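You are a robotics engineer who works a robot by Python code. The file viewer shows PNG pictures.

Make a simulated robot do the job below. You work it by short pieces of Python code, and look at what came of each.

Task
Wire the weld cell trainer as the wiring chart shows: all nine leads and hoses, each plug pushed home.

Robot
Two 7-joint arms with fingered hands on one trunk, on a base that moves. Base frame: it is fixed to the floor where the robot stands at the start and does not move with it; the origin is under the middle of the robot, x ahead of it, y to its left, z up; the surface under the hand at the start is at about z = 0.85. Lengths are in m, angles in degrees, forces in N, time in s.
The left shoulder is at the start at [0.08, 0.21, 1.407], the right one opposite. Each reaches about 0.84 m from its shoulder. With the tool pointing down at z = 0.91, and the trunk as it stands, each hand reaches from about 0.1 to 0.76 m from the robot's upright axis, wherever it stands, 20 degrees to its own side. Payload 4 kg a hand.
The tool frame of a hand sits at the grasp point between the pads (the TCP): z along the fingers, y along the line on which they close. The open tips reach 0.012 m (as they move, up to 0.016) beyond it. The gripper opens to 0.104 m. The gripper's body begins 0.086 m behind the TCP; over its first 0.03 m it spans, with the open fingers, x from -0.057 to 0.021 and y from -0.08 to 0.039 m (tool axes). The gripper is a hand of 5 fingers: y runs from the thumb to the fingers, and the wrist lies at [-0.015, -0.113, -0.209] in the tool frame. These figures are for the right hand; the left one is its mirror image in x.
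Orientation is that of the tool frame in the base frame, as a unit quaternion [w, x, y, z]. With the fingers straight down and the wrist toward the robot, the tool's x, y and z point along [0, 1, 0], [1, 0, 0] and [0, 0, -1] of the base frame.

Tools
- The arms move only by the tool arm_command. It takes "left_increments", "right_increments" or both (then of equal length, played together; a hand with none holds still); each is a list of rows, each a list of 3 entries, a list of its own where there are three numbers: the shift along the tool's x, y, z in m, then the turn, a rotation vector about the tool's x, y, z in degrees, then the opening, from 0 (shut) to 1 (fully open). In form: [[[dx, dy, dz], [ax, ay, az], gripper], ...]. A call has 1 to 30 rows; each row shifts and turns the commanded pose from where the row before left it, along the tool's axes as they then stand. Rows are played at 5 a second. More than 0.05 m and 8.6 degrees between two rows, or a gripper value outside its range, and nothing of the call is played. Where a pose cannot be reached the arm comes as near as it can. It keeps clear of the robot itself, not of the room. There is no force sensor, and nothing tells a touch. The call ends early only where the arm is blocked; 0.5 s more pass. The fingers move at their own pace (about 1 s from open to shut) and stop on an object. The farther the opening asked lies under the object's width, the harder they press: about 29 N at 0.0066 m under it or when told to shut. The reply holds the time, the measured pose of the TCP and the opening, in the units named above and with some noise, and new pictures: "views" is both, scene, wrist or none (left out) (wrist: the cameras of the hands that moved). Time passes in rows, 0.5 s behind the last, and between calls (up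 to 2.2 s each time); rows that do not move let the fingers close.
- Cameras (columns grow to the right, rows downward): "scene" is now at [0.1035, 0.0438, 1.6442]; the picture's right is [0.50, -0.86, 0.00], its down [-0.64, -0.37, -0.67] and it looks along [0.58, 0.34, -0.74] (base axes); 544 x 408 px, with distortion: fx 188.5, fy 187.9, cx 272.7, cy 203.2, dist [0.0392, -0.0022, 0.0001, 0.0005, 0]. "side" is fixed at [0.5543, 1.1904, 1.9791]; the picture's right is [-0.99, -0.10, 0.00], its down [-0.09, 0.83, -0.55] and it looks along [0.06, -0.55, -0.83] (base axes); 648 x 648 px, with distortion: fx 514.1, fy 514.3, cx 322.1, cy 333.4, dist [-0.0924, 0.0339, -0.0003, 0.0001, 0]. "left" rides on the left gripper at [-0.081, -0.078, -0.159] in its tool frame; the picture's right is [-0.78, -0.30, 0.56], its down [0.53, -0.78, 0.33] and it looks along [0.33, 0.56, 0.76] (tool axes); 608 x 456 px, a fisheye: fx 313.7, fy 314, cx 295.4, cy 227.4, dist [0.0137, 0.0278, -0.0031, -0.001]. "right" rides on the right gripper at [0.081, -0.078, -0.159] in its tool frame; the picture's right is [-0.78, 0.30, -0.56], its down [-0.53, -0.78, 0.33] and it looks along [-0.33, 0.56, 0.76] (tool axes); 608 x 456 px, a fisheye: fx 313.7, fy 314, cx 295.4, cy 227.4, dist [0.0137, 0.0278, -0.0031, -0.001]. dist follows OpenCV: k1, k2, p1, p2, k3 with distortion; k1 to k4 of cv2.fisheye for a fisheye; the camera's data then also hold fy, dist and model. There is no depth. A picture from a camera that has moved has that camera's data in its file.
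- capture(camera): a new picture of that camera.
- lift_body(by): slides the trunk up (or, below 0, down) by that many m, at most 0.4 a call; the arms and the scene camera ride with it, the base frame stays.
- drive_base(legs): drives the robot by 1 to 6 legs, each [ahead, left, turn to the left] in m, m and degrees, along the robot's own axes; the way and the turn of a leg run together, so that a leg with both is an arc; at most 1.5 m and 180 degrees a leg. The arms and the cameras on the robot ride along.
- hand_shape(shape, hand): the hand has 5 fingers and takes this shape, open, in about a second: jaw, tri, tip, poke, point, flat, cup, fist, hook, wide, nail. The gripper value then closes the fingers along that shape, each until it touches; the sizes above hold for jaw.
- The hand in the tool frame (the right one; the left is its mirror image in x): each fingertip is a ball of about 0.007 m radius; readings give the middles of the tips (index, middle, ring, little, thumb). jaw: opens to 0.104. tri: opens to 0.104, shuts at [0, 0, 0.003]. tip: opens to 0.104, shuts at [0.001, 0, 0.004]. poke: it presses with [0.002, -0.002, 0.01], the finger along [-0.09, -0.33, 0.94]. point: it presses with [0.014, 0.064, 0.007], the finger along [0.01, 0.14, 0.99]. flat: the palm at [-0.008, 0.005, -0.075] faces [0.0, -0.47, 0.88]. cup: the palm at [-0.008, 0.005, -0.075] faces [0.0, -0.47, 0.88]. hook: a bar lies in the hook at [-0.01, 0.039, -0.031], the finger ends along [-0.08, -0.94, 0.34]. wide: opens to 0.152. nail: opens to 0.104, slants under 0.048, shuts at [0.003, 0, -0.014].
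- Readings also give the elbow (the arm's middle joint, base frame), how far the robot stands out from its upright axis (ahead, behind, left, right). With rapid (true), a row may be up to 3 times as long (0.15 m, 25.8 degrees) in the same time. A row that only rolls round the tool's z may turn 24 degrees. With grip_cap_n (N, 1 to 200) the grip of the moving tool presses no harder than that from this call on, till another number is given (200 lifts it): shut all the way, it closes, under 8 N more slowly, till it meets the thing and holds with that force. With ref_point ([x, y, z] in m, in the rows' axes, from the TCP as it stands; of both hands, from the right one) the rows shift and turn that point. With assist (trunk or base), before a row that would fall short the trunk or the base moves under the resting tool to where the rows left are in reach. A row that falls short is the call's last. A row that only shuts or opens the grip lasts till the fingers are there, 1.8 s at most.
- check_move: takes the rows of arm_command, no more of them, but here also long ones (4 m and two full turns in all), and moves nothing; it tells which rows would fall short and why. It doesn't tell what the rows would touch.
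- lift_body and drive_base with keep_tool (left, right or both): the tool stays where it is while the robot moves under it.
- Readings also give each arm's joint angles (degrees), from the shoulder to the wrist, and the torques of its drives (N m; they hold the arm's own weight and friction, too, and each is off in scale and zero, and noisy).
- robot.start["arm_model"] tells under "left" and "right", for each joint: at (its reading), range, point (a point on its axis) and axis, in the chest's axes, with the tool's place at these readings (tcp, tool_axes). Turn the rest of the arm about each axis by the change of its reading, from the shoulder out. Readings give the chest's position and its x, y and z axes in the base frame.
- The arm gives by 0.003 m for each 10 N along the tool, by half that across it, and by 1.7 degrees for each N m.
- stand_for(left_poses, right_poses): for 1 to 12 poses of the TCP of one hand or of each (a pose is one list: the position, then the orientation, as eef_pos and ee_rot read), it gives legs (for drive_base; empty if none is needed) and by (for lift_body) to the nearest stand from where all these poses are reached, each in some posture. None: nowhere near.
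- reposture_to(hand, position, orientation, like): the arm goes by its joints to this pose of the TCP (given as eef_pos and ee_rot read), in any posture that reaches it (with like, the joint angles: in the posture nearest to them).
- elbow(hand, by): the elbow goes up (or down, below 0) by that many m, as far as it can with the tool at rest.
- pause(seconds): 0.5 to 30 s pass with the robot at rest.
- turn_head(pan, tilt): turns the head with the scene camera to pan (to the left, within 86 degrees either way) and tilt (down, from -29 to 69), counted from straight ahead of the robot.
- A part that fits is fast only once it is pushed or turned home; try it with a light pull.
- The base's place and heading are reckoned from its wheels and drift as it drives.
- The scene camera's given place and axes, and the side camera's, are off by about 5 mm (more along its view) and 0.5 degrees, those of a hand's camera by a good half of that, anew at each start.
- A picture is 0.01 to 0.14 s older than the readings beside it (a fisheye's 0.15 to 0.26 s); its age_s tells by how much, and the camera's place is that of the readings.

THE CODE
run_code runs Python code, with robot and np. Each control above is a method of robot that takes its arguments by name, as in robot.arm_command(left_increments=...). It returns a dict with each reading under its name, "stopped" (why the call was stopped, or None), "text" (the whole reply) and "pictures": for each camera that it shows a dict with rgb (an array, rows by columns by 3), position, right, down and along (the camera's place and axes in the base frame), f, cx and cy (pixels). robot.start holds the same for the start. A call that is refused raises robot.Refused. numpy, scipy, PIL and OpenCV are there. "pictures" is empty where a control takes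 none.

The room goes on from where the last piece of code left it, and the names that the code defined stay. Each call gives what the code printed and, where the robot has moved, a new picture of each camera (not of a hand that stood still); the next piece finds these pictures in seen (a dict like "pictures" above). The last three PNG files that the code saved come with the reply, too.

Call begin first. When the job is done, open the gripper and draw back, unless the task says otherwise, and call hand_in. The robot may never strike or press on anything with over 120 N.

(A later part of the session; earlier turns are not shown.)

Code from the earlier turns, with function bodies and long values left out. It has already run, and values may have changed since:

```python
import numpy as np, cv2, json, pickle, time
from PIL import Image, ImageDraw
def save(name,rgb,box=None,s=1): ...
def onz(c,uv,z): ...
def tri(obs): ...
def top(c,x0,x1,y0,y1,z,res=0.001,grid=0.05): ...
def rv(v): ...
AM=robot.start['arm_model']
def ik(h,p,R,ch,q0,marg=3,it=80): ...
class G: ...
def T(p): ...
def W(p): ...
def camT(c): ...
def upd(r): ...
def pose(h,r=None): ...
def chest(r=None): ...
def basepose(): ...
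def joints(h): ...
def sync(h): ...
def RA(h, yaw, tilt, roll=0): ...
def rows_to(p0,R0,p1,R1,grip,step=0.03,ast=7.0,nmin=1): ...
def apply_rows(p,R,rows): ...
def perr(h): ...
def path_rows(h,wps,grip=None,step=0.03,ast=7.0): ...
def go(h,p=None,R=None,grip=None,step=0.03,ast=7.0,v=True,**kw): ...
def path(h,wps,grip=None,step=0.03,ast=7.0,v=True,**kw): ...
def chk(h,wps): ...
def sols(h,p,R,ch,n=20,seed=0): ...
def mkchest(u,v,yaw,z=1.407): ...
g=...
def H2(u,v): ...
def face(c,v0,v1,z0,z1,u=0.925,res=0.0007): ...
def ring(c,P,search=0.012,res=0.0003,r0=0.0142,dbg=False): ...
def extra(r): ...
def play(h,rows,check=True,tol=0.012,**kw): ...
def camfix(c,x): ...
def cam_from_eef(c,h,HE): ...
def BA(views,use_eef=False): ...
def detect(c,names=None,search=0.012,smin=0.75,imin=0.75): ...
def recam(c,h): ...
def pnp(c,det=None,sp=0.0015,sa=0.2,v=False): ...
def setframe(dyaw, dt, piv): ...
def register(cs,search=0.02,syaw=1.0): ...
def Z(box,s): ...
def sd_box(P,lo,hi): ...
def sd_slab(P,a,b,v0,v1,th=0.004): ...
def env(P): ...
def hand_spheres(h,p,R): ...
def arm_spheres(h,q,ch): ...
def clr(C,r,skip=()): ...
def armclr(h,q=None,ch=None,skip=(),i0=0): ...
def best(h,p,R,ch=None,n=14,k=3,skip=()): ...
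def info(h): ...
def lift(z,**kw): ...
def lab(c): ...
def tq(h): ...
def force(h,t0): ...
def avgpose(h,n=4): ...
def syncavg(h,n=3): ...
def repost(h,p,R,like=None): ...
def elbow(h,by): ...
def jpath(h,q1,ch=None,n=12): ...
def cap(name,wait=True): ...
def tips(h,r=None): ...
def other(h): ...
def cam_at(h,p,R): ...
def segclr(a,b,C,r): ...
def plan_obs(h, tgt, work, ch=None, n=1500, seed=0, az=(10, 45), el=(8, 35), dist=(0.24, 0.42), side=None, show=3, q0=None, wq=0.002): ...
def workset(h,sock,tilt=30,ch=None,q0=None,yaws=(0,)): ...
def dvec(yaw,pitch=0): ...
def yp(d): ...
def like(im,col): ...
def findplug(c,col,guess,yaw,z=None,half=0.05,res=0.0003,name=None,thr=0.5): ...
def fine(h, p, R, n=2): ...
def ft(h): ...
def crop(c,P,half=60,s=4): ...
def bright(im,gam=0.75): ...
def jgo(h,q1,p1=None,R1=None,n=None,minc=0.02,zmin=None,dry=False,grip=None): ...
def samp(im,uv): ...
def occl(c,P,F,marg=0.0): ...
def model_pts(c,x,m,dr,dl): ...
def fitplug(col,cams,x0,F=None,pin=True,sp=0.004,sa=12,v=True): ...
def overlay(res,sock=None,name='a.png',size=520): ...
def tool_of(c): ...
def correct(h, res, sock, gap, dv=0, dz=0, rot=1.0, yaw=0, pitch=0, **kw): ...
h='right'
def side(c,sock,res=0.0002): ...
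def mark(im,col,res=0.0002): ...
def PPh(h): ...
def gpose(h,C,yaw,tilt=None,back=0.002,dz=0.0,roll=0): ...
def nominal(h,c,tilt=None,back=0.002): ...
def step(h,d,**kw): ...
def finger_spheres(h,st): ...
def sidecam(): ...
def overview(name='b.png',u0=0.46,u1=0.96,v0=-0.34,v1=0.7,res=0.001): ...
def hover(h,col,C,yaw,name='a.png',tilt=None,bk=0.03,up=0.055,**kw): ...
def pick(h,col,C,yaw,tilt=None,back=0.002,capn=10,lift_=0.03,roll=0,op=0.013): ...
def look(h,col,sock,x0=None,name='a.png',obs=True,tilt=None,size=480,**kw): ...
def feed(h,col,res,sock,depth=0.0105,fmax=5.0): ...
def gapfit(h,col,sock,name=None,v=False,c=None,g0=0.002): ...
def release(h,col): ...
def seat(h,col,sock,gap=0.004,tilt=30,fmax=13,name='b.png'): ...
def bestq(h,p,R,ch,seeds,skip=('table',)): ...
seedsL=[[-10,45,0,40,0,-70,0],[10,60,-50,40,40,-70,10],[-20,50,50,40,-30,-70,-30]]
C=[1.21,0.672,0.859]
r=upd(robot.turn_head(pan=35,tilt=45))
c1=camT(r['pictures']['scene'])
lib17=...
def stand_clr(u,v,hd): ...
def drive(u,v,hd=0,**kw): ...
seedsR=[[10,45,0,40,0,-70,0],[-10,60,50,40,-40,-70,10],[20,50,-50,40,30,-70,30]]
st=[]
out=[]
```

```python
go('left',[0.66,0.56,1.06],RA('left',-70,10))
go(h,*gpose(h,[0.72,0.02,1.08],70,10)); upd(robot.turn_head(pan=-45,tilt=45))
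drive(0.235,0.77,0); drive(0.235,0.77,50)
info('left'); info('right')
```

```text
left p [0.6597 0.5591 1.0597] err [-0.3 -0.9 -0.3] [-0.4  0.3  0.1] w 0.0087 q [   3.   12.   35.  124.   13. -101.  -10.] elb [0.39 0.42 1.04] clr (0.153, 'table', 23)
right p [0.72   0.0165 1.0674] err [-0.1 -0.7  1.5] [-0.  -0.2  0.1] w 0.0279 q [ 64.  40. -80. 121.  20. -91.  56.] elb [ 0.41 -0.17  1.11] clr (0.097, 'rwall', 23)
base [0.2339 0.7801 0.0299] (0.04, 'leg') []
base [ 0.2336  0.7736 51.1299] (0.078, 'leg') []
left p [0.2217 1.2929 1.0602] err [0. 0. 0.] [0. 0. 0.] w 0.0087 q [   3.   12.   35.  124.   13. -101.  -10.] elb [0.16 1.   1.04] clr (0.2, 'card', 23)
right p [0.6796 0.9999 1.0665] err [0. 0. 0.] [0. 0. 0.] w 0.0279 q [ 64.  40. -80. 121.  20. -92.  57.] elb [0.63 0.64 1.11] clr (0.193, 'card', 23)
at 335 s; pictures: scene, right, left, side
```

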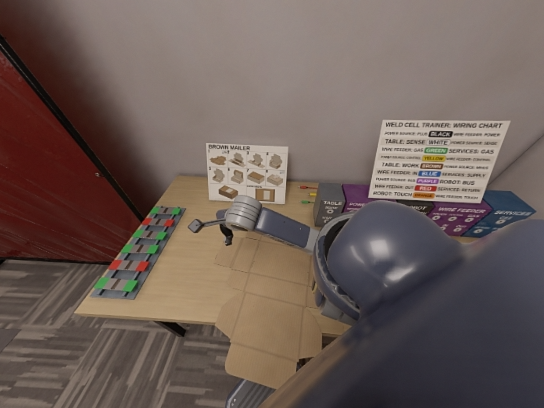

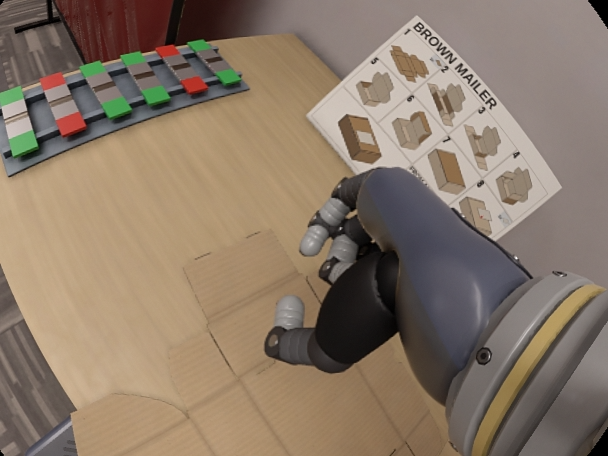

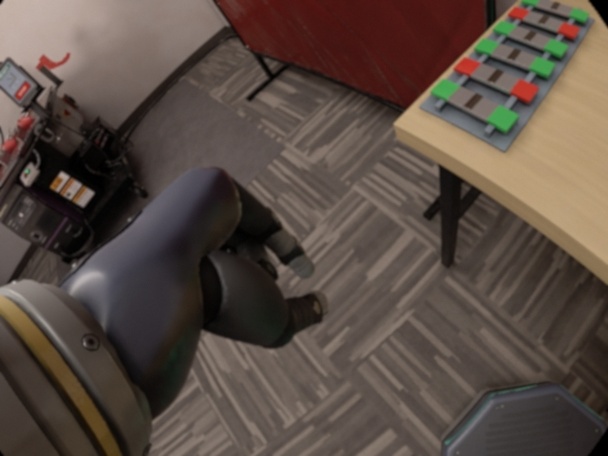

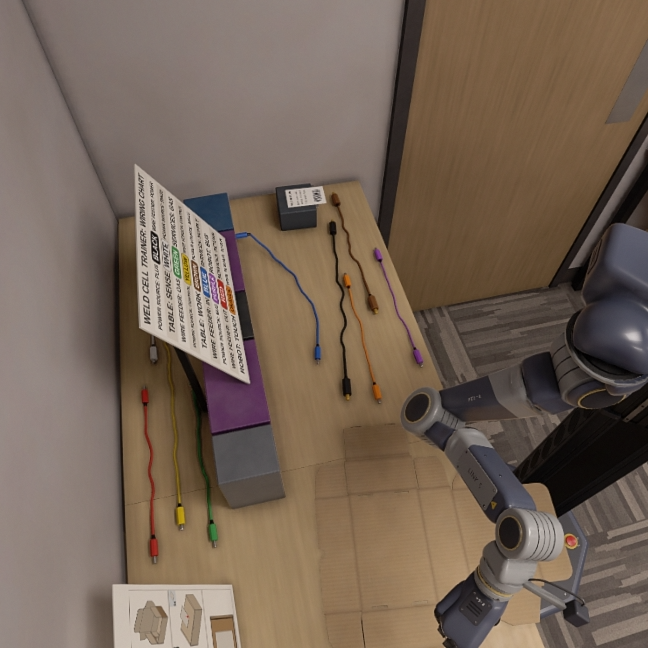

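```python
go(h,[0.78,0.62,1.04],RA(h,60,10))
c=cap(h); register([c],search=0.03); c=cap(h); register([c]); print(basepose())
drive(0.292,0.775,basepose()[2]); c=cap(h); register([c]); print(basepose(),stand_clr(*basepose()))
go(h,[0.90,0.70,1.14],RA(h,70,0))
lift(1.25,keep_tool='right'); info(h); info('left')
go(h,[1.04,0.68,1.14],RA(h,50,0))
c=cap(h); save('a.png',c['rgb'],None,2)
```

```text
right p [0.7828 0.6185 1.0401] err [ 2.8 -1.5  0.1] [0.1 0.1 0.2] w 0.0279 q [ 83.   4. -13. 125.   2. -91.  16.] elb [0.45 0.69 1.04] clr (0.121, 'card', 23)
register n [4] shift mm [ -5.9 -27.2  -0.5] yaw -0.44 rms 7.32
register n [4] shift mm [-6.1  0.2  0.1] yaw -1.1 rms 0.1
[ 0.2355  0.7649 49.5931]
base [ 0.294   0.7711 49.5931] (0.043, 'card') []
register n [2] shift mm [-1.5 -1.4  0.1] yaw 0.09 rms 0.14
[ 0.2913  0.7687 49.6823] (0.049, 'card')
right p [0.8997 0.6995 1.1402] err [-0.3 -0.5  0.2] [0.1 0.  0. ] w 0.0279 q [  46.   34.   -2.  116.  -15. -115.   15.] elb [0.65 0.7  1.08] clr (0.168, 'table', 23)
chest [0.292  0.7732 1.2487] []
right p [0.8993 0.6996 1.1416] err [0. 0. 0.] [0. 0. 0.] w 0.0279 q [  16.   61.   33.  112.  -50. -115.  -16.] elb [0.71 0.85 1.09] clr (0.174, 'table', 23)
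left p [0.2908 1.2916 0.9701] err [0. 0. 0.] [0. 0. 0.] w 0.0087 q [   3.   12.   35.  124.   13. -101.  -10.] elb [0.22 1.   0.95] clr (0.091, 'card', 23)
right p [1.0421 0.6783 1.1409] err [ 2.1 -1.7  0.9] [ 0.1 -0.3  0.2] w 0.0279 q [ 20.  74.  41.  75. -63. -92.  12.] elb [0.74 0.85 1.15] clr (0.199, 'boxes', 12)
at 349 s; pictures: scene, right, left, side, a.png
```

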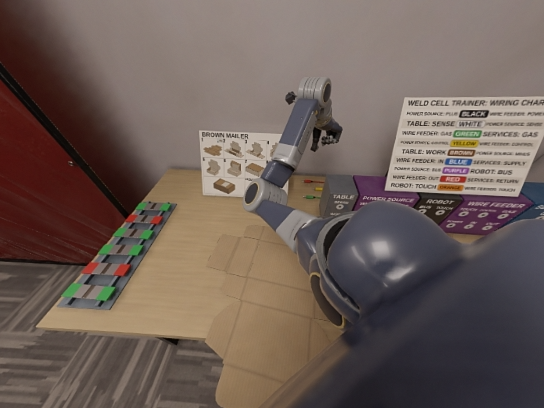

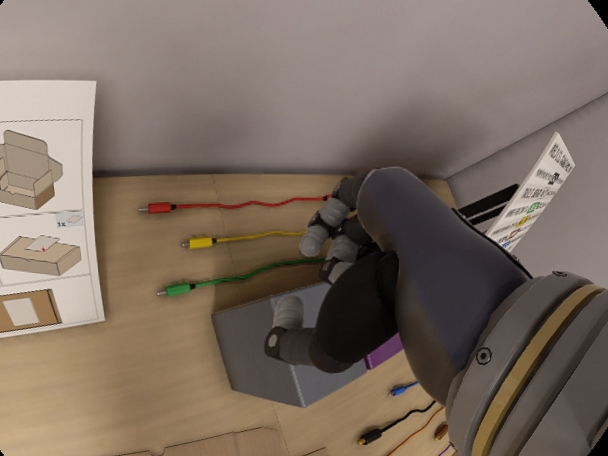

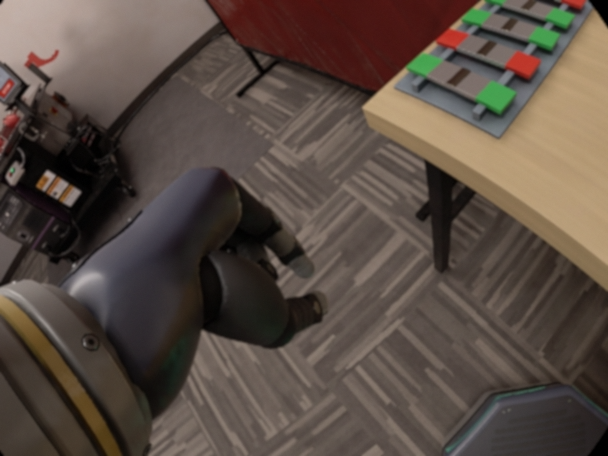

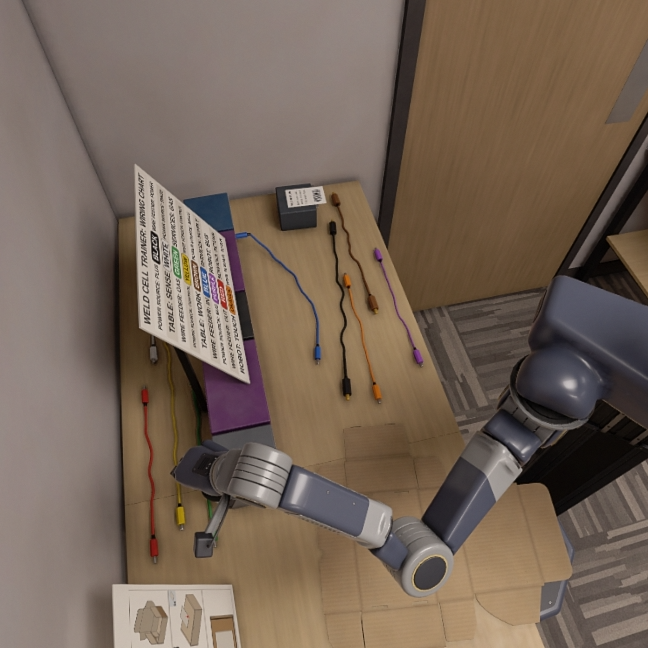

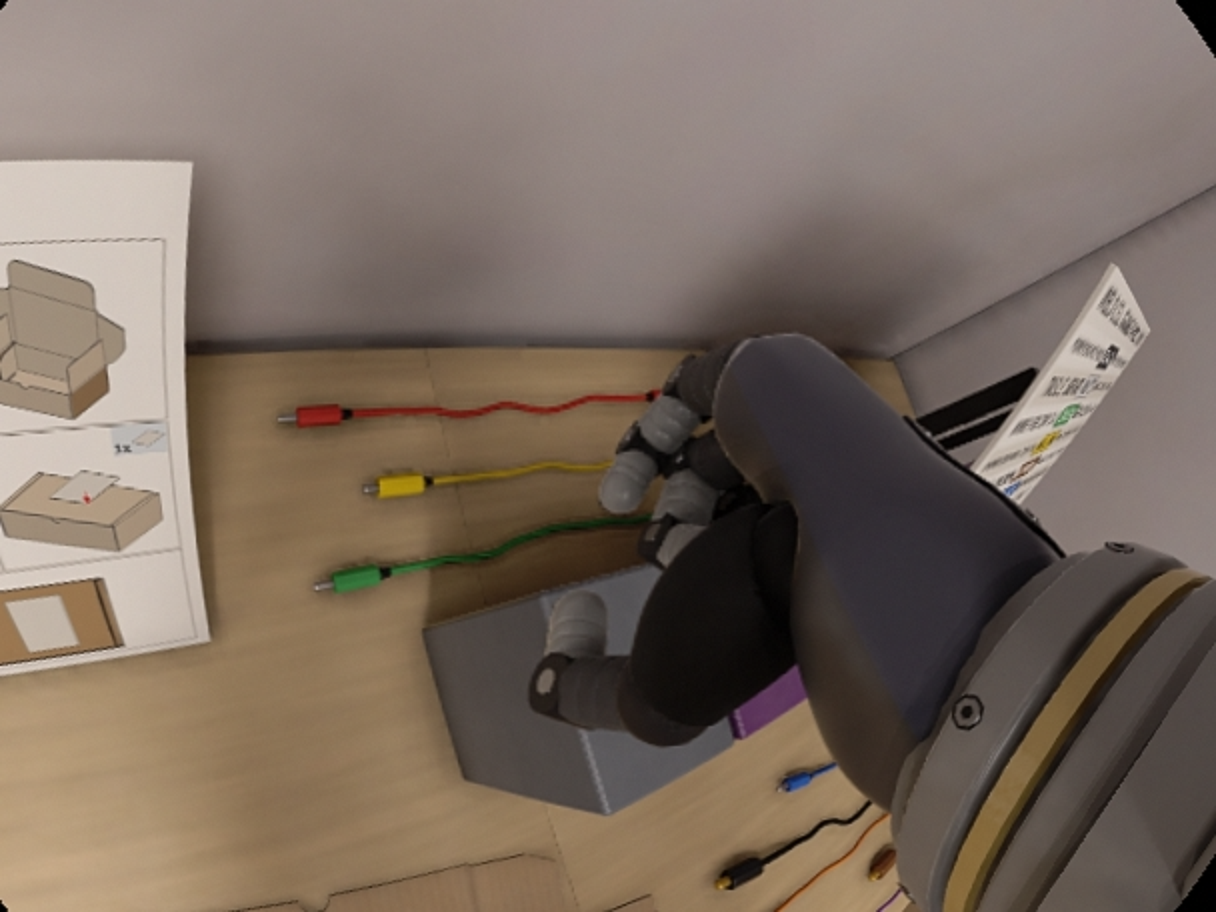

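```python
cA=c
save('b.png',top(cA,0.9,1.32,0.4,0.85,0.858,0.0006))
go(h,[1.08,0.60,1.15],RA(h,10,20))
cB=cap(h); save('a.png',bright(cB['rgb']),(100,0,450,300),3.5)
for col,gs,yw in [('red',[1.213,0.675],90),('yellow',[1.152,0.625],90),('green',[1.09,0.67],90)]: findplug(cA,col,gs,yw)
print('box BL foot',onz(cA,H2(423,630),0.85),'FL foot',onz(cA,H2(465,779),0.85),'FL top',onz(cA,H2(607,813),1.035),'BL top',onz(cA,H2(543,596),1.035),'sign TR',onz(cA,H2(192,163),1.1134),'sign BR',onz(cA,H2(210,641),0.858))
```

```text
right p [1.0791 0.5982 1.1497] err [-0.9 -1.8 -0.3] [ 0.1  0.1 -0.2] w 0.0279 q [ 27.  77.  43.  66. -72. -86.  55.] elb [0.76 0.82 1.16] clr (0.153, 'post', 12)
red at [1.2088 0.6764 0.8574] yaw 90.3 len 38.4 wid 16.9
yellow at [1.1474 0.6221 0.858 ] yaw 90.0 len 40.5 wid 17.7
green at [1.083  0.6716 0.8574] yaw 91.3 len 38.2 wid 15.3
box BL foot [1.0362 0.6292 0.85  ] FL foot [0.9193 0.6295 0.85  ] FL top [0.9212 0.6303 1.035 ] BL top [1.036  0.6306 1.035 ] sign TR [1.2116 0.7824 1.1134] sign BR [1.0583 0.7831 0.858 ]
at 352 s; pictures: scene, right, side, b.png, a.png
```

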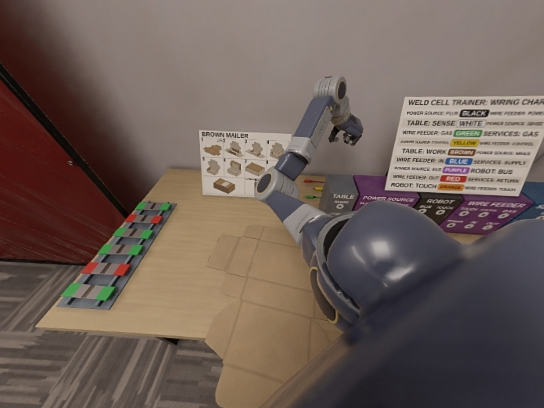

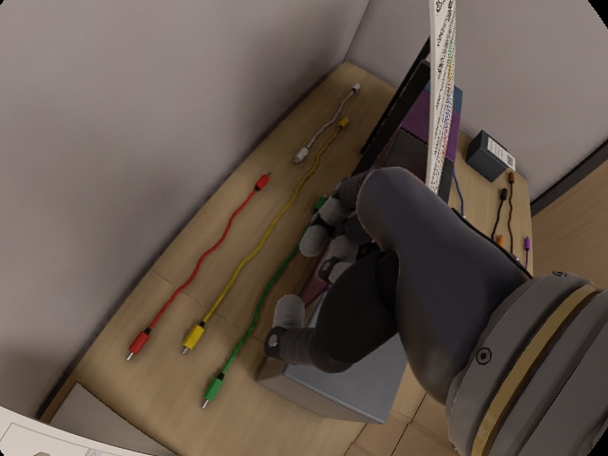

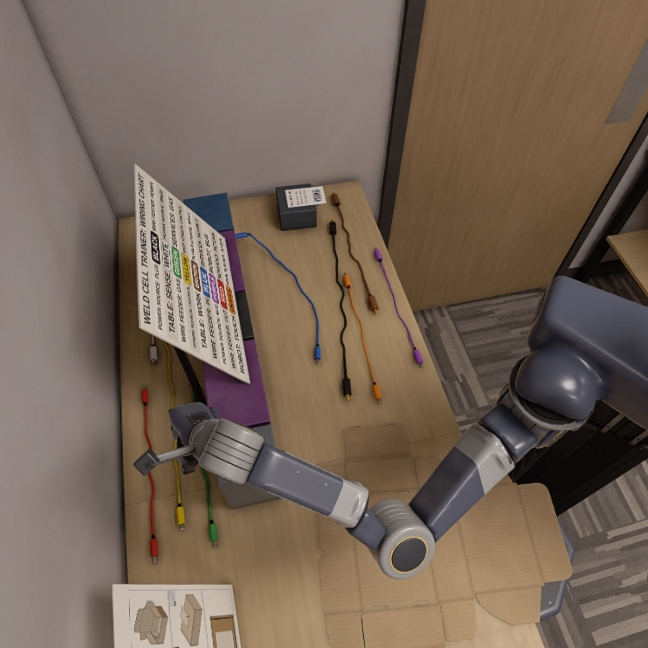

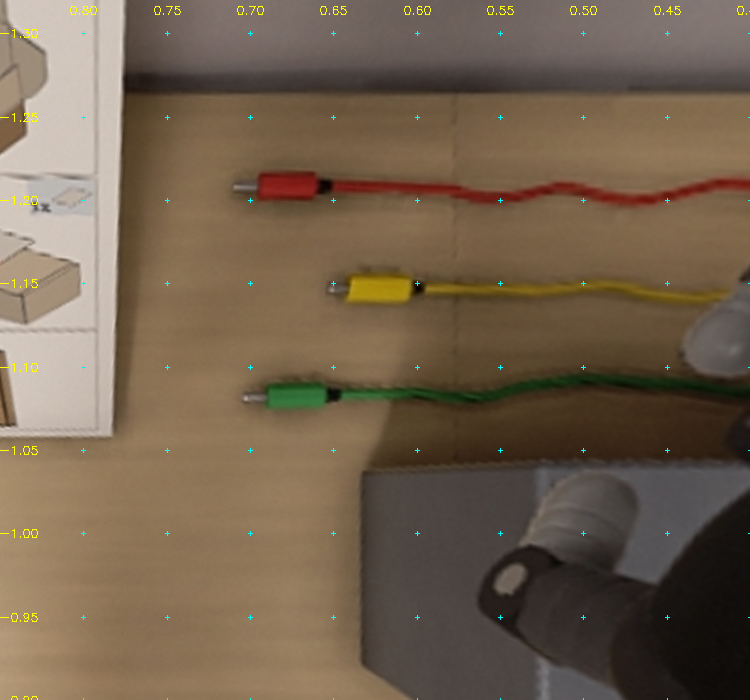

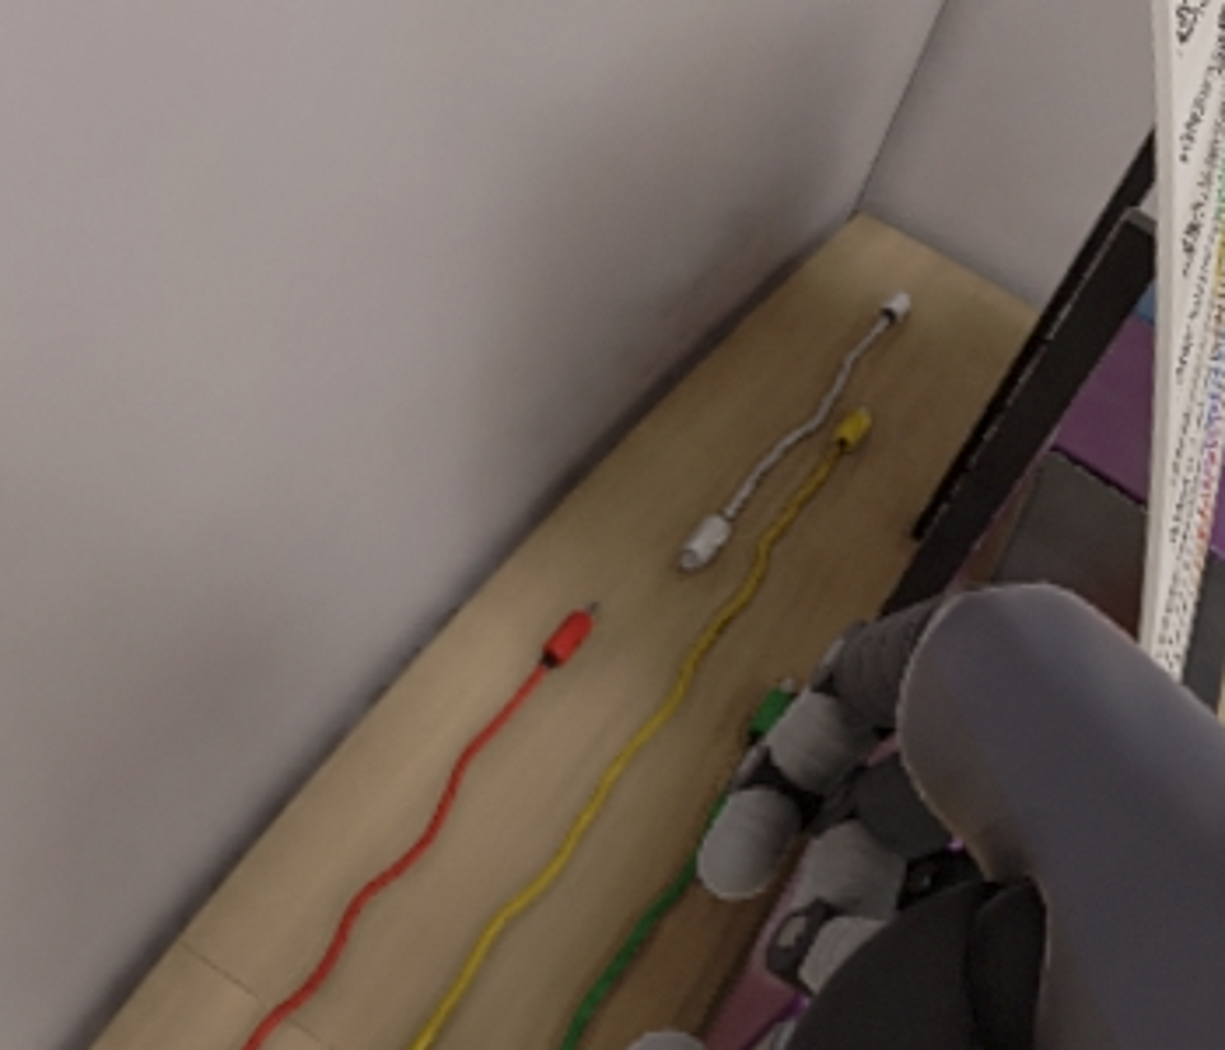

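```python
zB=Z((100,0),3.5)
for n,uv,z in [('white R',(897,307),.858),('white L',(706,541),.858),('yellow R',(853,430),.858),('green R',(772,710),.858),('red R',(569,637),.858),('post2 foot',(915,537),.85),('corner',(860,212),.85)]: print(n,onz(cB,zB(*uv),z))
print('post top',tri([(cB,zB(1130,208)),(cA,H2(1033,367))]))
src=open('lib7.py').read().replace("[1.045,0.629,1.036]","[1.037,0.63,1.036]").replace("sd_slab(P,[1.047,0.86],[1.215,1.115],0.775,1.3),sd_box(P,[1.047,0.775,0.85],[1.22,1.3,0.87])","sd_slab(P,[1.056,0.857],[1.213,1.115],0.78,1.3),sd_box(P,[1.056,0.78,0.85],[1.25,1.3,0.858])")
src=src[:src.index('def drive')]+src[src.index('def lift'):]
open('lib7.py','w').write(src); exec(src)
g.obst={'post':([1.04,0.345,0.85],[1.08,0.39,1.25]),'post2':([1.04,0.06,0.85],[1.08,0.11,1.25])}
for z in [1.25,1.21]:
  ch=(chest()[0]*[1,1,0]+[0,0,z],chest()[1])
  for uc in [1.175,1.165]:
    for yaw,tilt in [(90,-8),(90,-12),(80,-8),(80,-4)]:
        p,R=np.array([uc,0.676,0.866]),RA(h,yaw,tilt)
        b=bestq(h,p,R,ch,[joints(h)],skip=('table',)); print(z,uc,yaw,tilt,b and (b[0],b[1].round(0)))
```

```text
white R [ 1.1787 -0.1749  0.858 ]
white L [1.1796 0.1987 0.858 ]
yellow R [1.1464 0.0202 0.858 ]
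green R [1.0912 0.288  0.858 ]
red R [1.207  0.3173 0.858 ]
post2 foot [1.0693 0.0813 0.85  ]
corner [ 1.269  -0.3264  0.85  ]
post top (array([1.075 , 0.3728, 1.2242]), [1.3, 1.0])
1.25 1.175 90 -8 ((0.008, 'boxes', 14), array([ 43.,  65.,  42.,  21., -41., -43.,  -8.]))
1.25 1.175 90 -12 ((0.018, 'sign', 15), array([ 42.,  64.,  40.,  21., -45., -43.,  -5.]))
1.25 1.175 80 -8 ((0.005, 'sign', 15), array([ 42.,  66.,  41.,  18., -52., -44.,  11.]))
1.25 1.175 80 -4 ((0.01, 'sign', 15), array([ 43.,  65.,  43.,  20., -46., -44.,   6.]))
1.25 1.165 90 -8 ((0.005, 'boxes', 14), array([ 40.,  62.,  43.,  28., -38., -46., -11.]))
1.25 1.165 90 -12 ((0.017, 'boxes', 14), array([ 39.,  62.,  41.,  27., -43., -45.,  -8.]))
1.25 1.165 80 -8 ((0.014, 'sign', 15), array([ 39.,  63.,  42.,  25., -49., -46.,   7.]))
1.25 1.165 80 -4 ((0.01, 'boxes', 14), array([ 40.,  62.,  44.,  27., -44., -46.,   3.]))
1.21 1.175 90 -8 ((0.008, 'boxes', 14), array([ 40.,  66.,  43.,  28., -39., -50., -12.]))
1.21 1.175 90 -12 ((0.018, 'sign', 15), array([ 39.,  66.,  41.,  28., -43., -49.,  -9.]))
1.21 1.175 80 -8 ((0.005, 'sign', 15), array([ 39.,  67.,  42.,  26., -49., -50.,   5.]))
1.21 1.175 80 -4 ((0.01, 'sign', 15), array([ 40.,  66.,  44.,  28., -45., -50.,   2.]))
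1.21 1.165 90 -8 ((0.005, 'boxes', 14), array([ 38.,  63.,  43.,  34., -37., -52., -14.]))
1.21 1.165 90 -12 ((0.017, 'boxes', 14), array([ 37.,  63.,  42.,  34., -42., -51., -11.]))
1.21 1.165 80 -8 ((0.014, 'sign', 15), array([ 37.,  64.,  43.,  32., -47., -52.,   2.]))
1.21 1.165 80 -4 ((0.01, 'boxes', 14), array([ 38.,  64.,  44.,  33., -43., -52.,  -1.]))
at 352 s; pictures: none, as the robot has not moved
```

```python
go(h,[1.06,0.68,1.10],RA(h,80,-8))
upd(robot.hand_shape(shape='tri',hand=h)); g.grip[h]=1.0
lift(1.22,keep_tool='right')
R=RA(h,90,-12)
fine(h,np.array([1.15,0.678,0.97]),R); info(h)
go(h,[1.174,0.678,0.91],R,grip=0.9,step=0.015)
c=cap(h); fp=findplug(c,'red',[1.209,0.676],90); print(tips(h))
```

```text
right p [1.0594 0.6793 1.0987] err [-0.6 -0.7 -1.3] [ 0.1 -0.2  0. ] w 0.0279 q [ 23.  69.  43.  76. -46. -87. -18.] elb [0.74 0.83 1.13] clr (0.158, 'boxes', 12)
chest [0.2944 0.7718 1.219 ] []
right p [1.1501 0.6773 0.9695] err [ 0.1 -0.7 -0.5] [-0.4  0.3 -0.1] w 0.1031 q [ 33.  68.  42.  47. -42. -65. -18.] elb [0.76 0.79 1.09] clr (0.064, 'boxes', 12)
right p [1.1745 0.677  0.9089] err [ 0.5 -1.  -1.1] [-0.4  0.3 -0.2] w 0.0959 q [ 38.  67.  41.  32. -43. -54. -11.] elb [0.77 0.76 1.09] clr (0.038, 'sign', 15)
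red at [1.2103 0.6759 0.8574] yaw 88.9 len 38.3 wid 18.7
[[1.2294 0.6842 0.9022]
 [1.229  0.667  0.9067]
 [1.1679 0.6645 0.9683]
 [1.1673 0.6551 0.9774]
 [1.1191 0.6764 0.9064]]
at 362 s; pictures: scene, right, left, side
```

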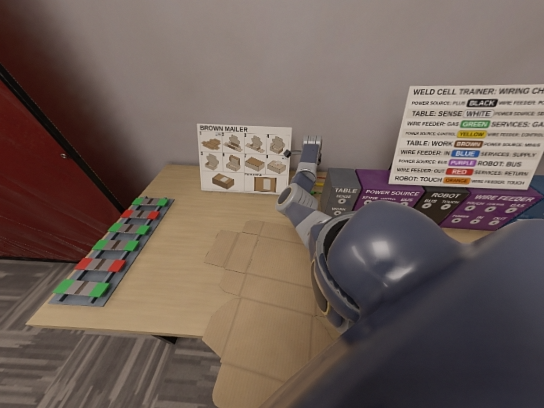

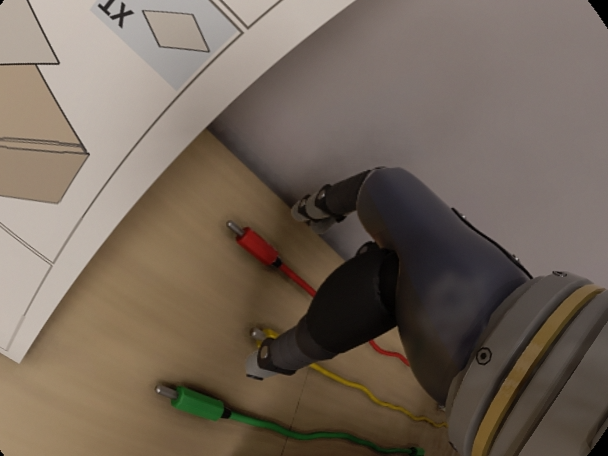

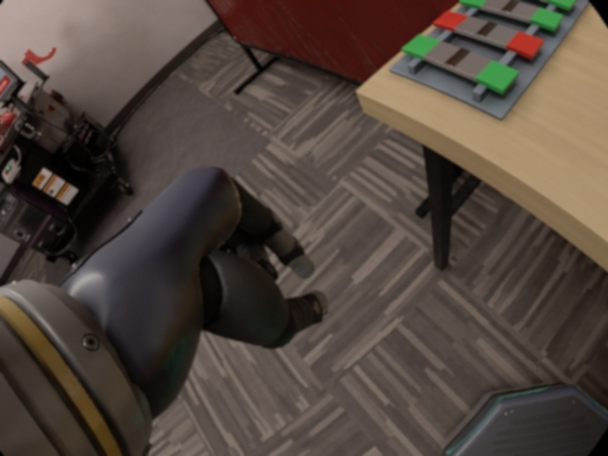

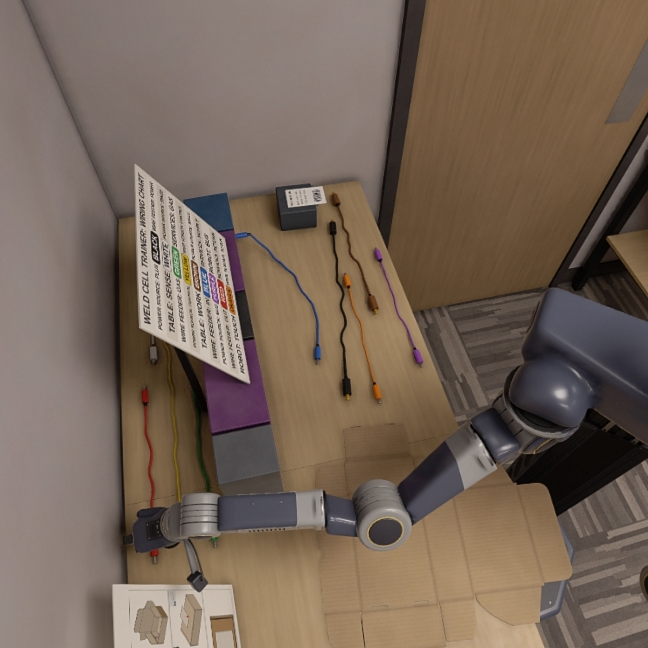

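```python
go(h,[1.175,0.678,0.88],step=0.008,v=False); go(h,[1.175,0.678,0.873],v=False); t0=tq(h)
for z in [0.870,0.868,0.8665]:
    go(h,[1.175,0.678,z],v=False); F=force(h,t0); print(z,F.round(1),tips(h)[[0,1,4],2])
    if F[2]<-2.5: break
info(h)
play(h,[[[0,0,0],[0,0,0],float(x)] for x in np.linspace(0.85,0.3,12)]); print(force(h,t0),tips(h)[[0,1,4]])
step(h,[-0.012,0,0],step=0.004); step(h,[0.004,0,0.0]); step(h,[-0.0,0,0.04],step=0.01)
upd(robot.hand_shape(shape='tip',hand=h)); g.grip[h]=1.0
c=cap(h); fp=findplug(c,'red',[1.17,0.676],90,name='a.png'); info(h)
```

```text
0.87 [ 0.9 -0.5 -1.8] [0.8611 0.8656 0.8651]
0.868 [-0.2  0.  -0.2] [0.8608 0.8653 0.8648]
0.8665 [ 1.2 -0.5 -1.7] [0.8584 0.8629 0.8624]
right p [1.1752 0.6769 0.8651] err [ 0.2 -1.1 -1.4] [-0.4  0.3 -0.2] w 0.0959 q [ 40.  65.  40.  26. -44. -48.  -7.] elb [0.76 0.76 1.08] clr (0.015, 'sign', 15)
[ 0.2205 -0.3769 -0.8831] [[1.1983 0.6848 0.8593]
 [1.1985 0.6682 0.862 ]
 [1.1527 0.6773 0.8618]]
red at [1.1723 0.6711 0.8574] yaw 103.4 len 40.0 wid 16.9
right p [1.1681 0.676  0.9058] err [ 1.1 -2.  -0.7] [-0.4  0.3 -0.1] w 0.0952 q [ 37.  66.  43.  35. -43. -55. -13.] elb [0.76 0.77 1.09] clr (0.04, 'boxes', 14)
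at 377 s; pictures: scene, right, side, a.png
```

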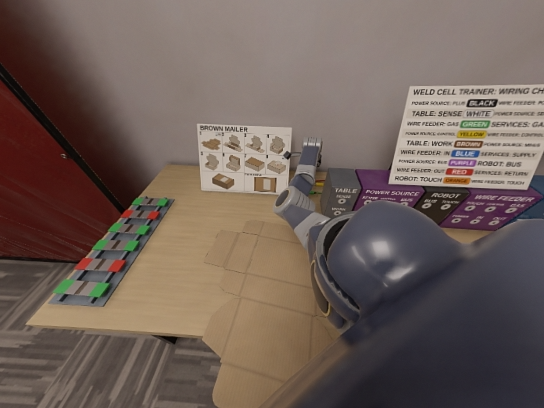

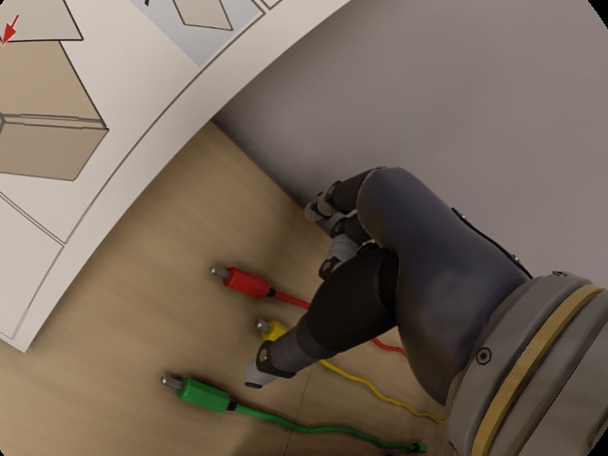

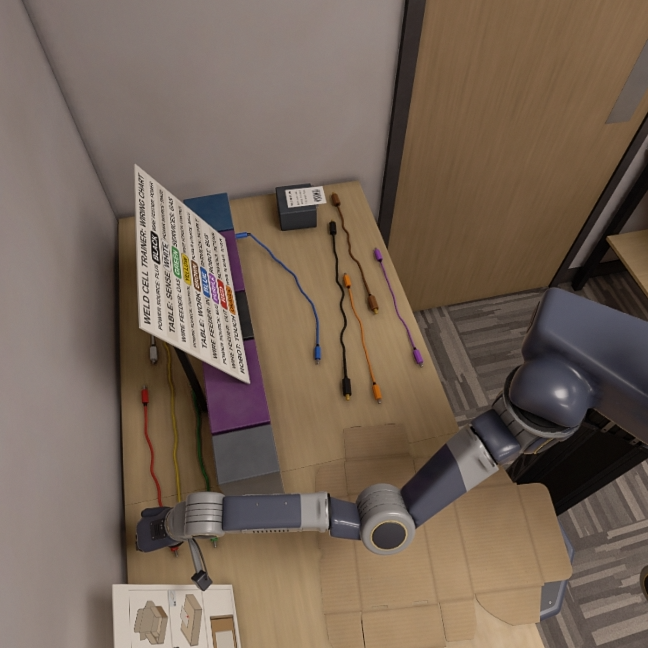

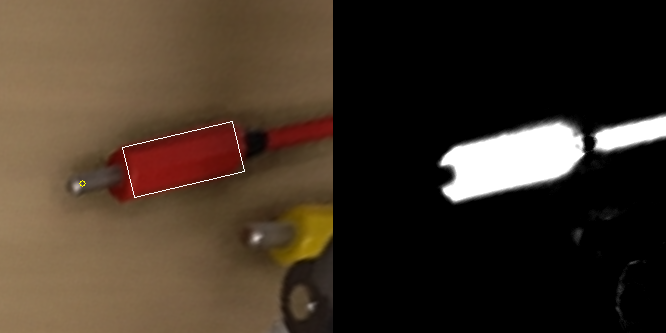

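```python
PT=np.array([0,-0.0003,0.0033])
def tpose(C,R): return np.asarray(C,float)-R@PT,R
R=RA(h,95,-14); Cx=np.array([1.1715,0.6745])
print(bestq(h,*tpose([*Cx,0.858],R),chest(),[joints(h)]))
go(h,*tpose([*Cx,0.885],R),grip=0.28,step=0.01); go(h,*tpose([*Cx,0.868],R),step=0.006,v=False); go(h,*tpose([*Cx,0.865],R),v=False); t0=tq(h)
for z in [0.8625,0.861,0.8595,0.858,0.857]:
    go(h,*tpose([*Cx,z],R),v=False); F=force(h,t0); print(z,F.round(1),tips(h)[[0,4],2])
    if F[2]<-3.5: break
go(h,grip=0.0,grip_cap_n=12,v=False); upd(robot.pause(seconds=0.5)); print(ft(h))
step(h,[-0.003,0.002,0.04],step=0.008); c=cap(h); print(ft(h)); save('a.png',bright(c['rgb']),(200,200,380,360),4)
```

```text
((0.012, 'boxes', 14), array([ 38.4879,  63.3097,  42.6082,  30.0969, -40.9505, -47.4003, -16.7965]))
right p [1.1715 0.673  0.8871] err [-0.3 -2.3 -1.1] [-0.2  0.1 -0.1] w 0.0539 q [ 38.  65.  42.  32. -41. -51. -18.] elb [0.76 0.76 1.08] clr (0.024, 'boxes', 14)
0.8625 [ 0.2 -0.2 -0.7] [0.8622 0.863 ]
0.861 [ 0.9 -0.5 -1.1] [0.8605 0.8613]
0.8595 [ 0.6 -0.3 -1.2] [0.8586 0.8594]
0.858 [ 2.2 -0.4 -5.6] [0.8584 0.8591]
(0.0113, [0.0011, 0.0114, 0.0038], [0.0001, -0.013, 0.0028])
(0.0092, [0.0006, 0.0125, 0.0049], [0.0005, -0.0134, 0.0034])
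at 387 s; pictures: scene, right, side, a.png
```

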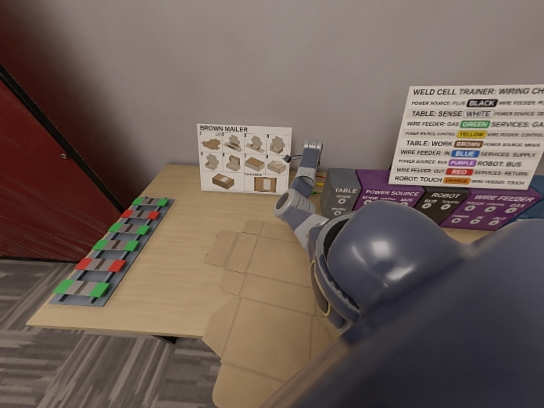

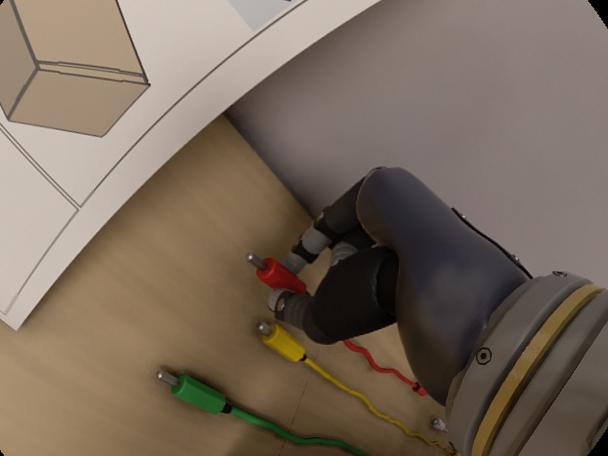

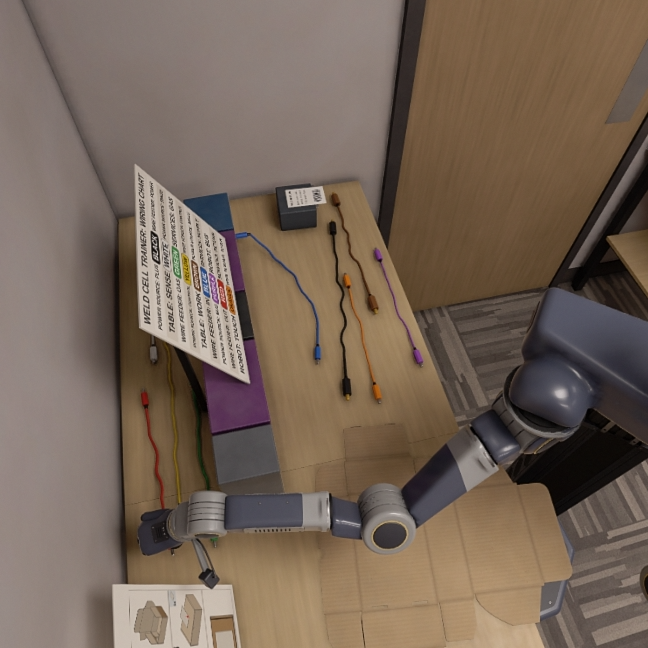

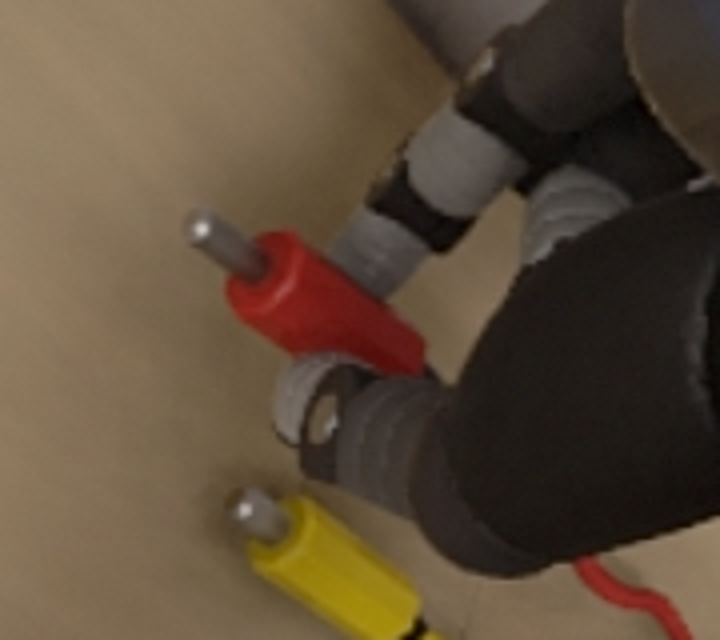

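```python
go(h,[1.155,0.68,1.0],step=0.012); go(h,[1.15,0.685,1.07],RA(h,90,-10),step=0.012); print(ft(h))
lift(1.33); print(ft(h)); lift(1.44); print(ft(h)); info(h)
```

```text
right p [1.1536 0.6805 0.9998] err [-1.4  0.5 -0.2] [-0.2 -0.2 -0.2] w 0.0093 q [ 33.  70.  42.  48. -40. -68. -24.] elb [0.77 0.79 1.11] clr (0.087, 'boxes', 12)
right p [1.1504 0.6861 1.0714] err [0.4 1.1 1.4] [-0.4  0.2 -0.2] w 0.0093 q [ 33.  79.  42.  46. -44. -76. -18.] elb [0.78 0.79 1.15] clr (0.121, 'sign', 12)
(0.0093, [0.0006, 0.0125, 0.0049], [0.0005, -0.0134, 0.0034])
chest [0.2936 0.7721 1.3289] []
(0.0093, [0.0006, 0.0125, 0.0049], [0.0005, -0.0134, 0.0034])
chest [0.2942 0.7711 1.44  ] []
(0.0087, [0.0017, 0.0093, 0.0038], [0.0004, -0.01, 0.0016])
right p [1.1515 0.6854 1.2878] err [0. 0. 0.] [0. 0. 0.] w 0.0087 q [ 33.  79.  42.  47. -44. -75. -19.] elb [0.78 0.79 1.37] clr (0.132, 'bwall', 12)
at 395 s; pictures: scene, right, left, side
```

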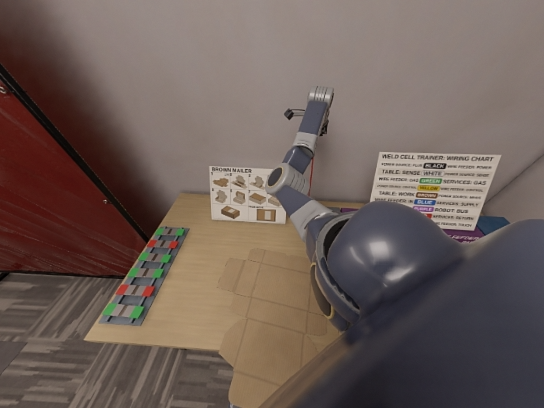

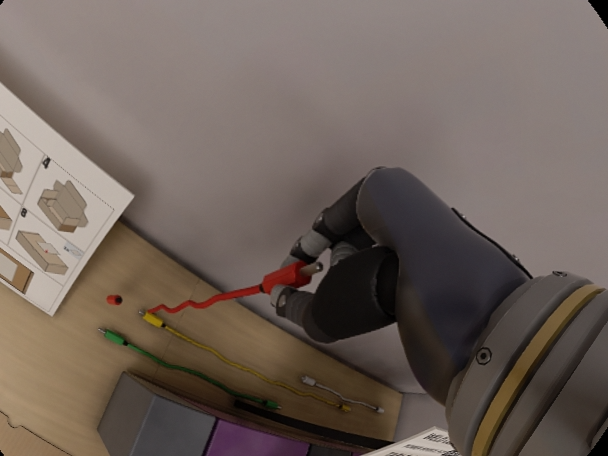

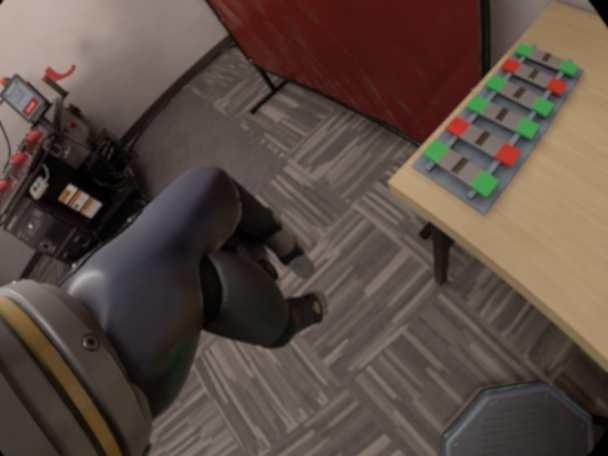

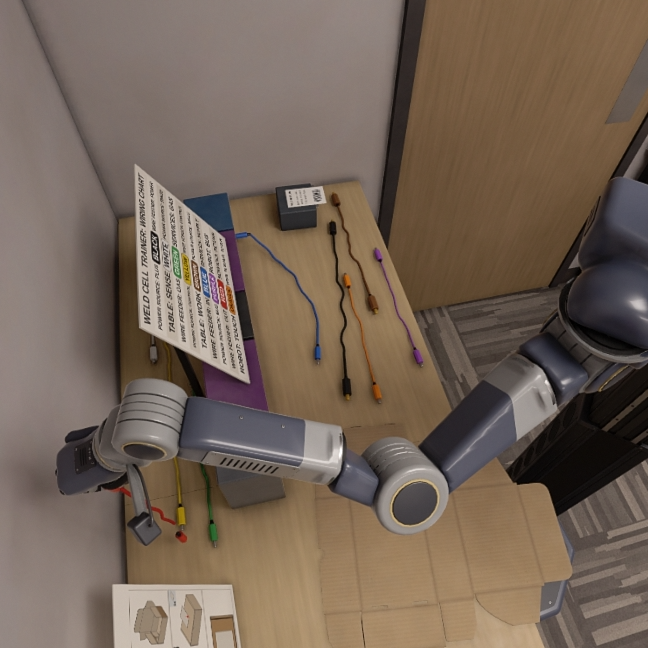

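```python
cs=[]
for i in range(2):
    c=cap(h); s=sidecam(); cs.append((c,s))
save('a.png',np.hstack([bright(np.array(Image.fromarray(x['rgb']).crop((85,260,225,360)).resize((700,500),Image.BICUBIC))) for x in [seen['right'],cs[1][0]]]))
save('b.png',np.hstack([bright(np.array(Image.fromarray(x['rgb']).crop((110,470,230,570)).resize((600,500),Image.BICUBIC))) for x in [seen['side'],cs[1][1]]]))
print(ft(h))
```

```text
(0.0078, [0.0017, 0.0093, 0.0038], [0.0004, -0.01, 0.0016])
at 399 s; pictures: scene, side, a.png, b.png
```

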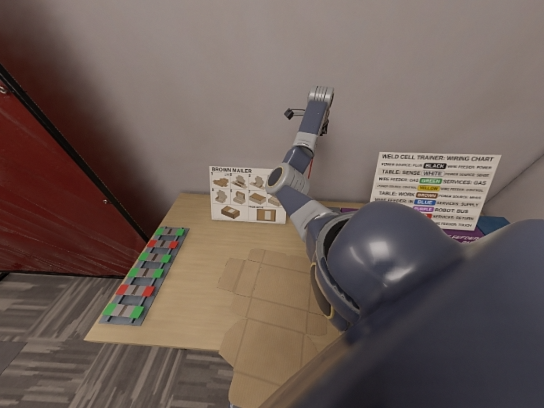

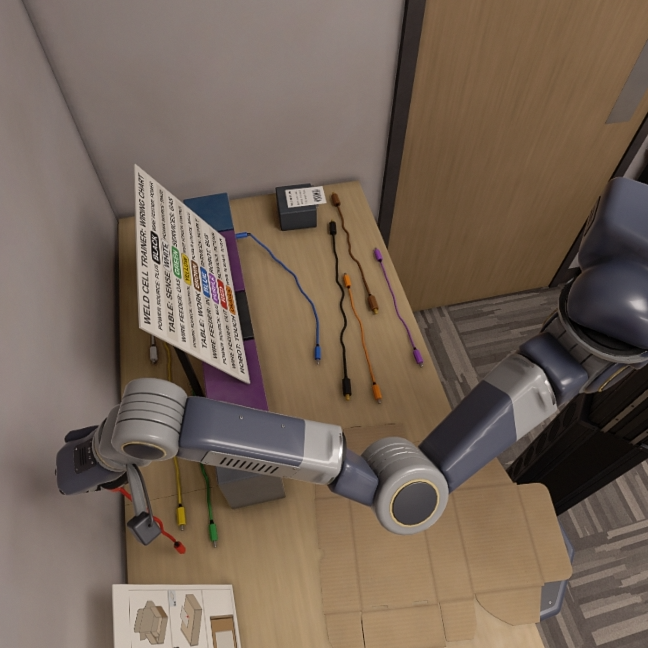

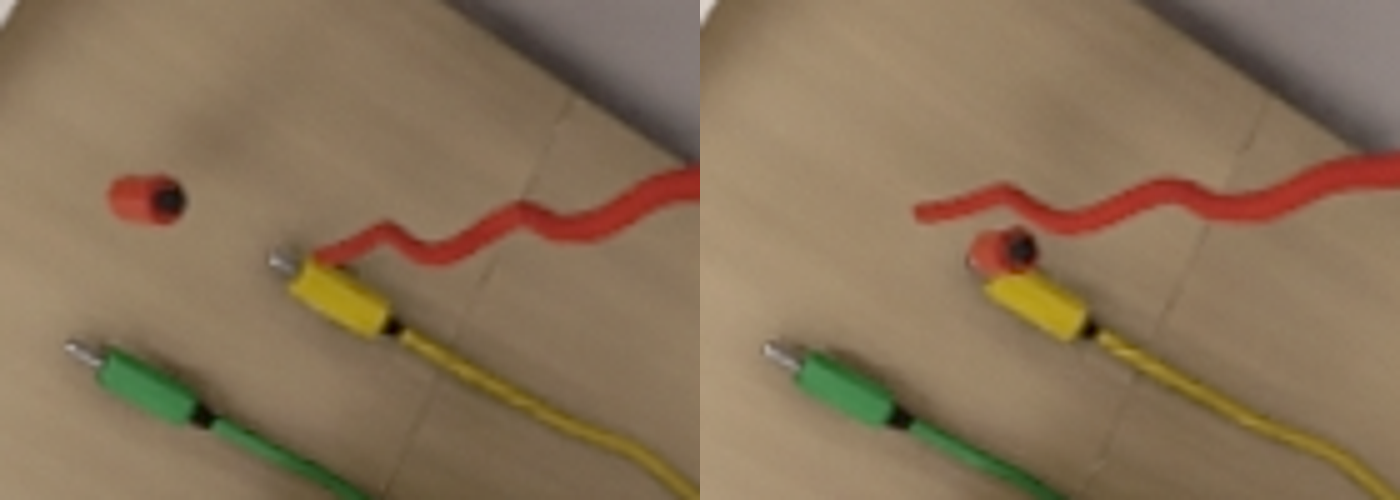

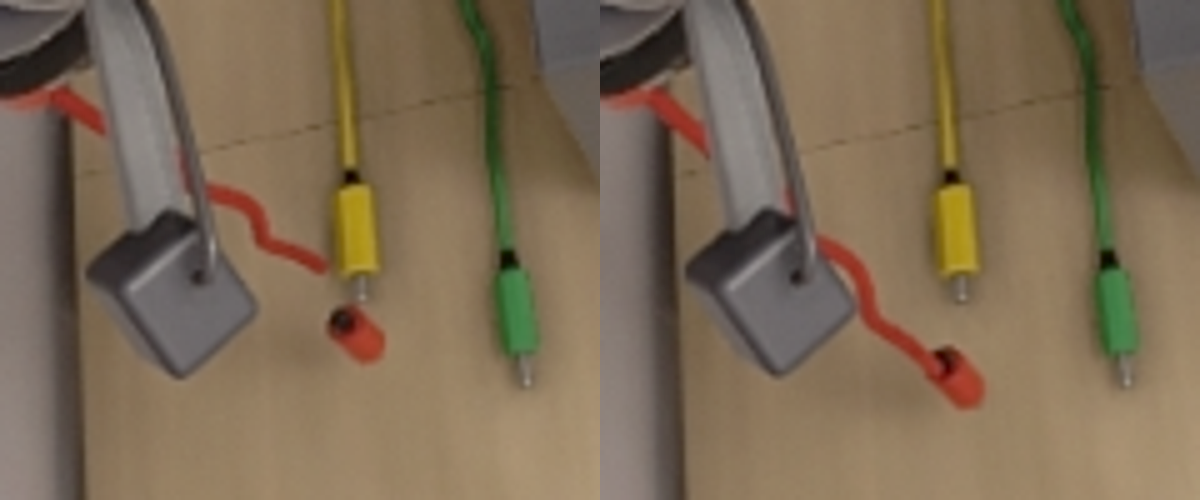

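```python
path(h,[([1.10,0.70,1.29],None),([0.86,0.71,1.29],None),([0.76,0.85,1.29],RA(h,110,0))],step=0.014,ast=3); print(ft(h))
drive(0.235,0.77,basepose()[2]); drive(0.235,0.77,0); print(ft(h)); info(h); info('left')
upd(robot.turn_head(pan=0,tilt=45))
```

```text
right p [0.759  0.8491 1.2918] err [-1.  -0.9  1.8] [ 0.1 -0.4 -0.3] w 0.0081 q [-43.  75.  63. 136. -67. -98. -50.] elb [0.47 0.98 1.35] clr (0.429, 'boxes', 12)
(0.0081, [0.0017, 0.0093, 0.0038], [0.0004, -0.01, 0.0016])
base [ 0.2315  0.7683 49.6823] (0.049, 'card') []
base [ 0.2398  0.7761 -1.1177] (0.077, 'leg') []
(0.0081, [0.0017, 0.0093, 0.0038], [0.0004, -0.01, 0.0016])
right p [0.5915 0.4609 1.292 ] err [0. 0. 0.] [0. 0. 0.] w 0.0081 q [-43.  75.  62. 136. -67. -98. -51.] elb [0.52 0.77 1.36] clr (0.439, 'card', 23)
left p [0.6421 1.1035 1.1604] err [0. 0. 0.] [0. 0. 0.] w 0.0087 q [   3.   12.   35.  124.   13. -101.  -10.] elb [0.37 0.97 1.14] clr (0.227, 'card', 23)
at 416 s; pictures: scene, right, left, side
```

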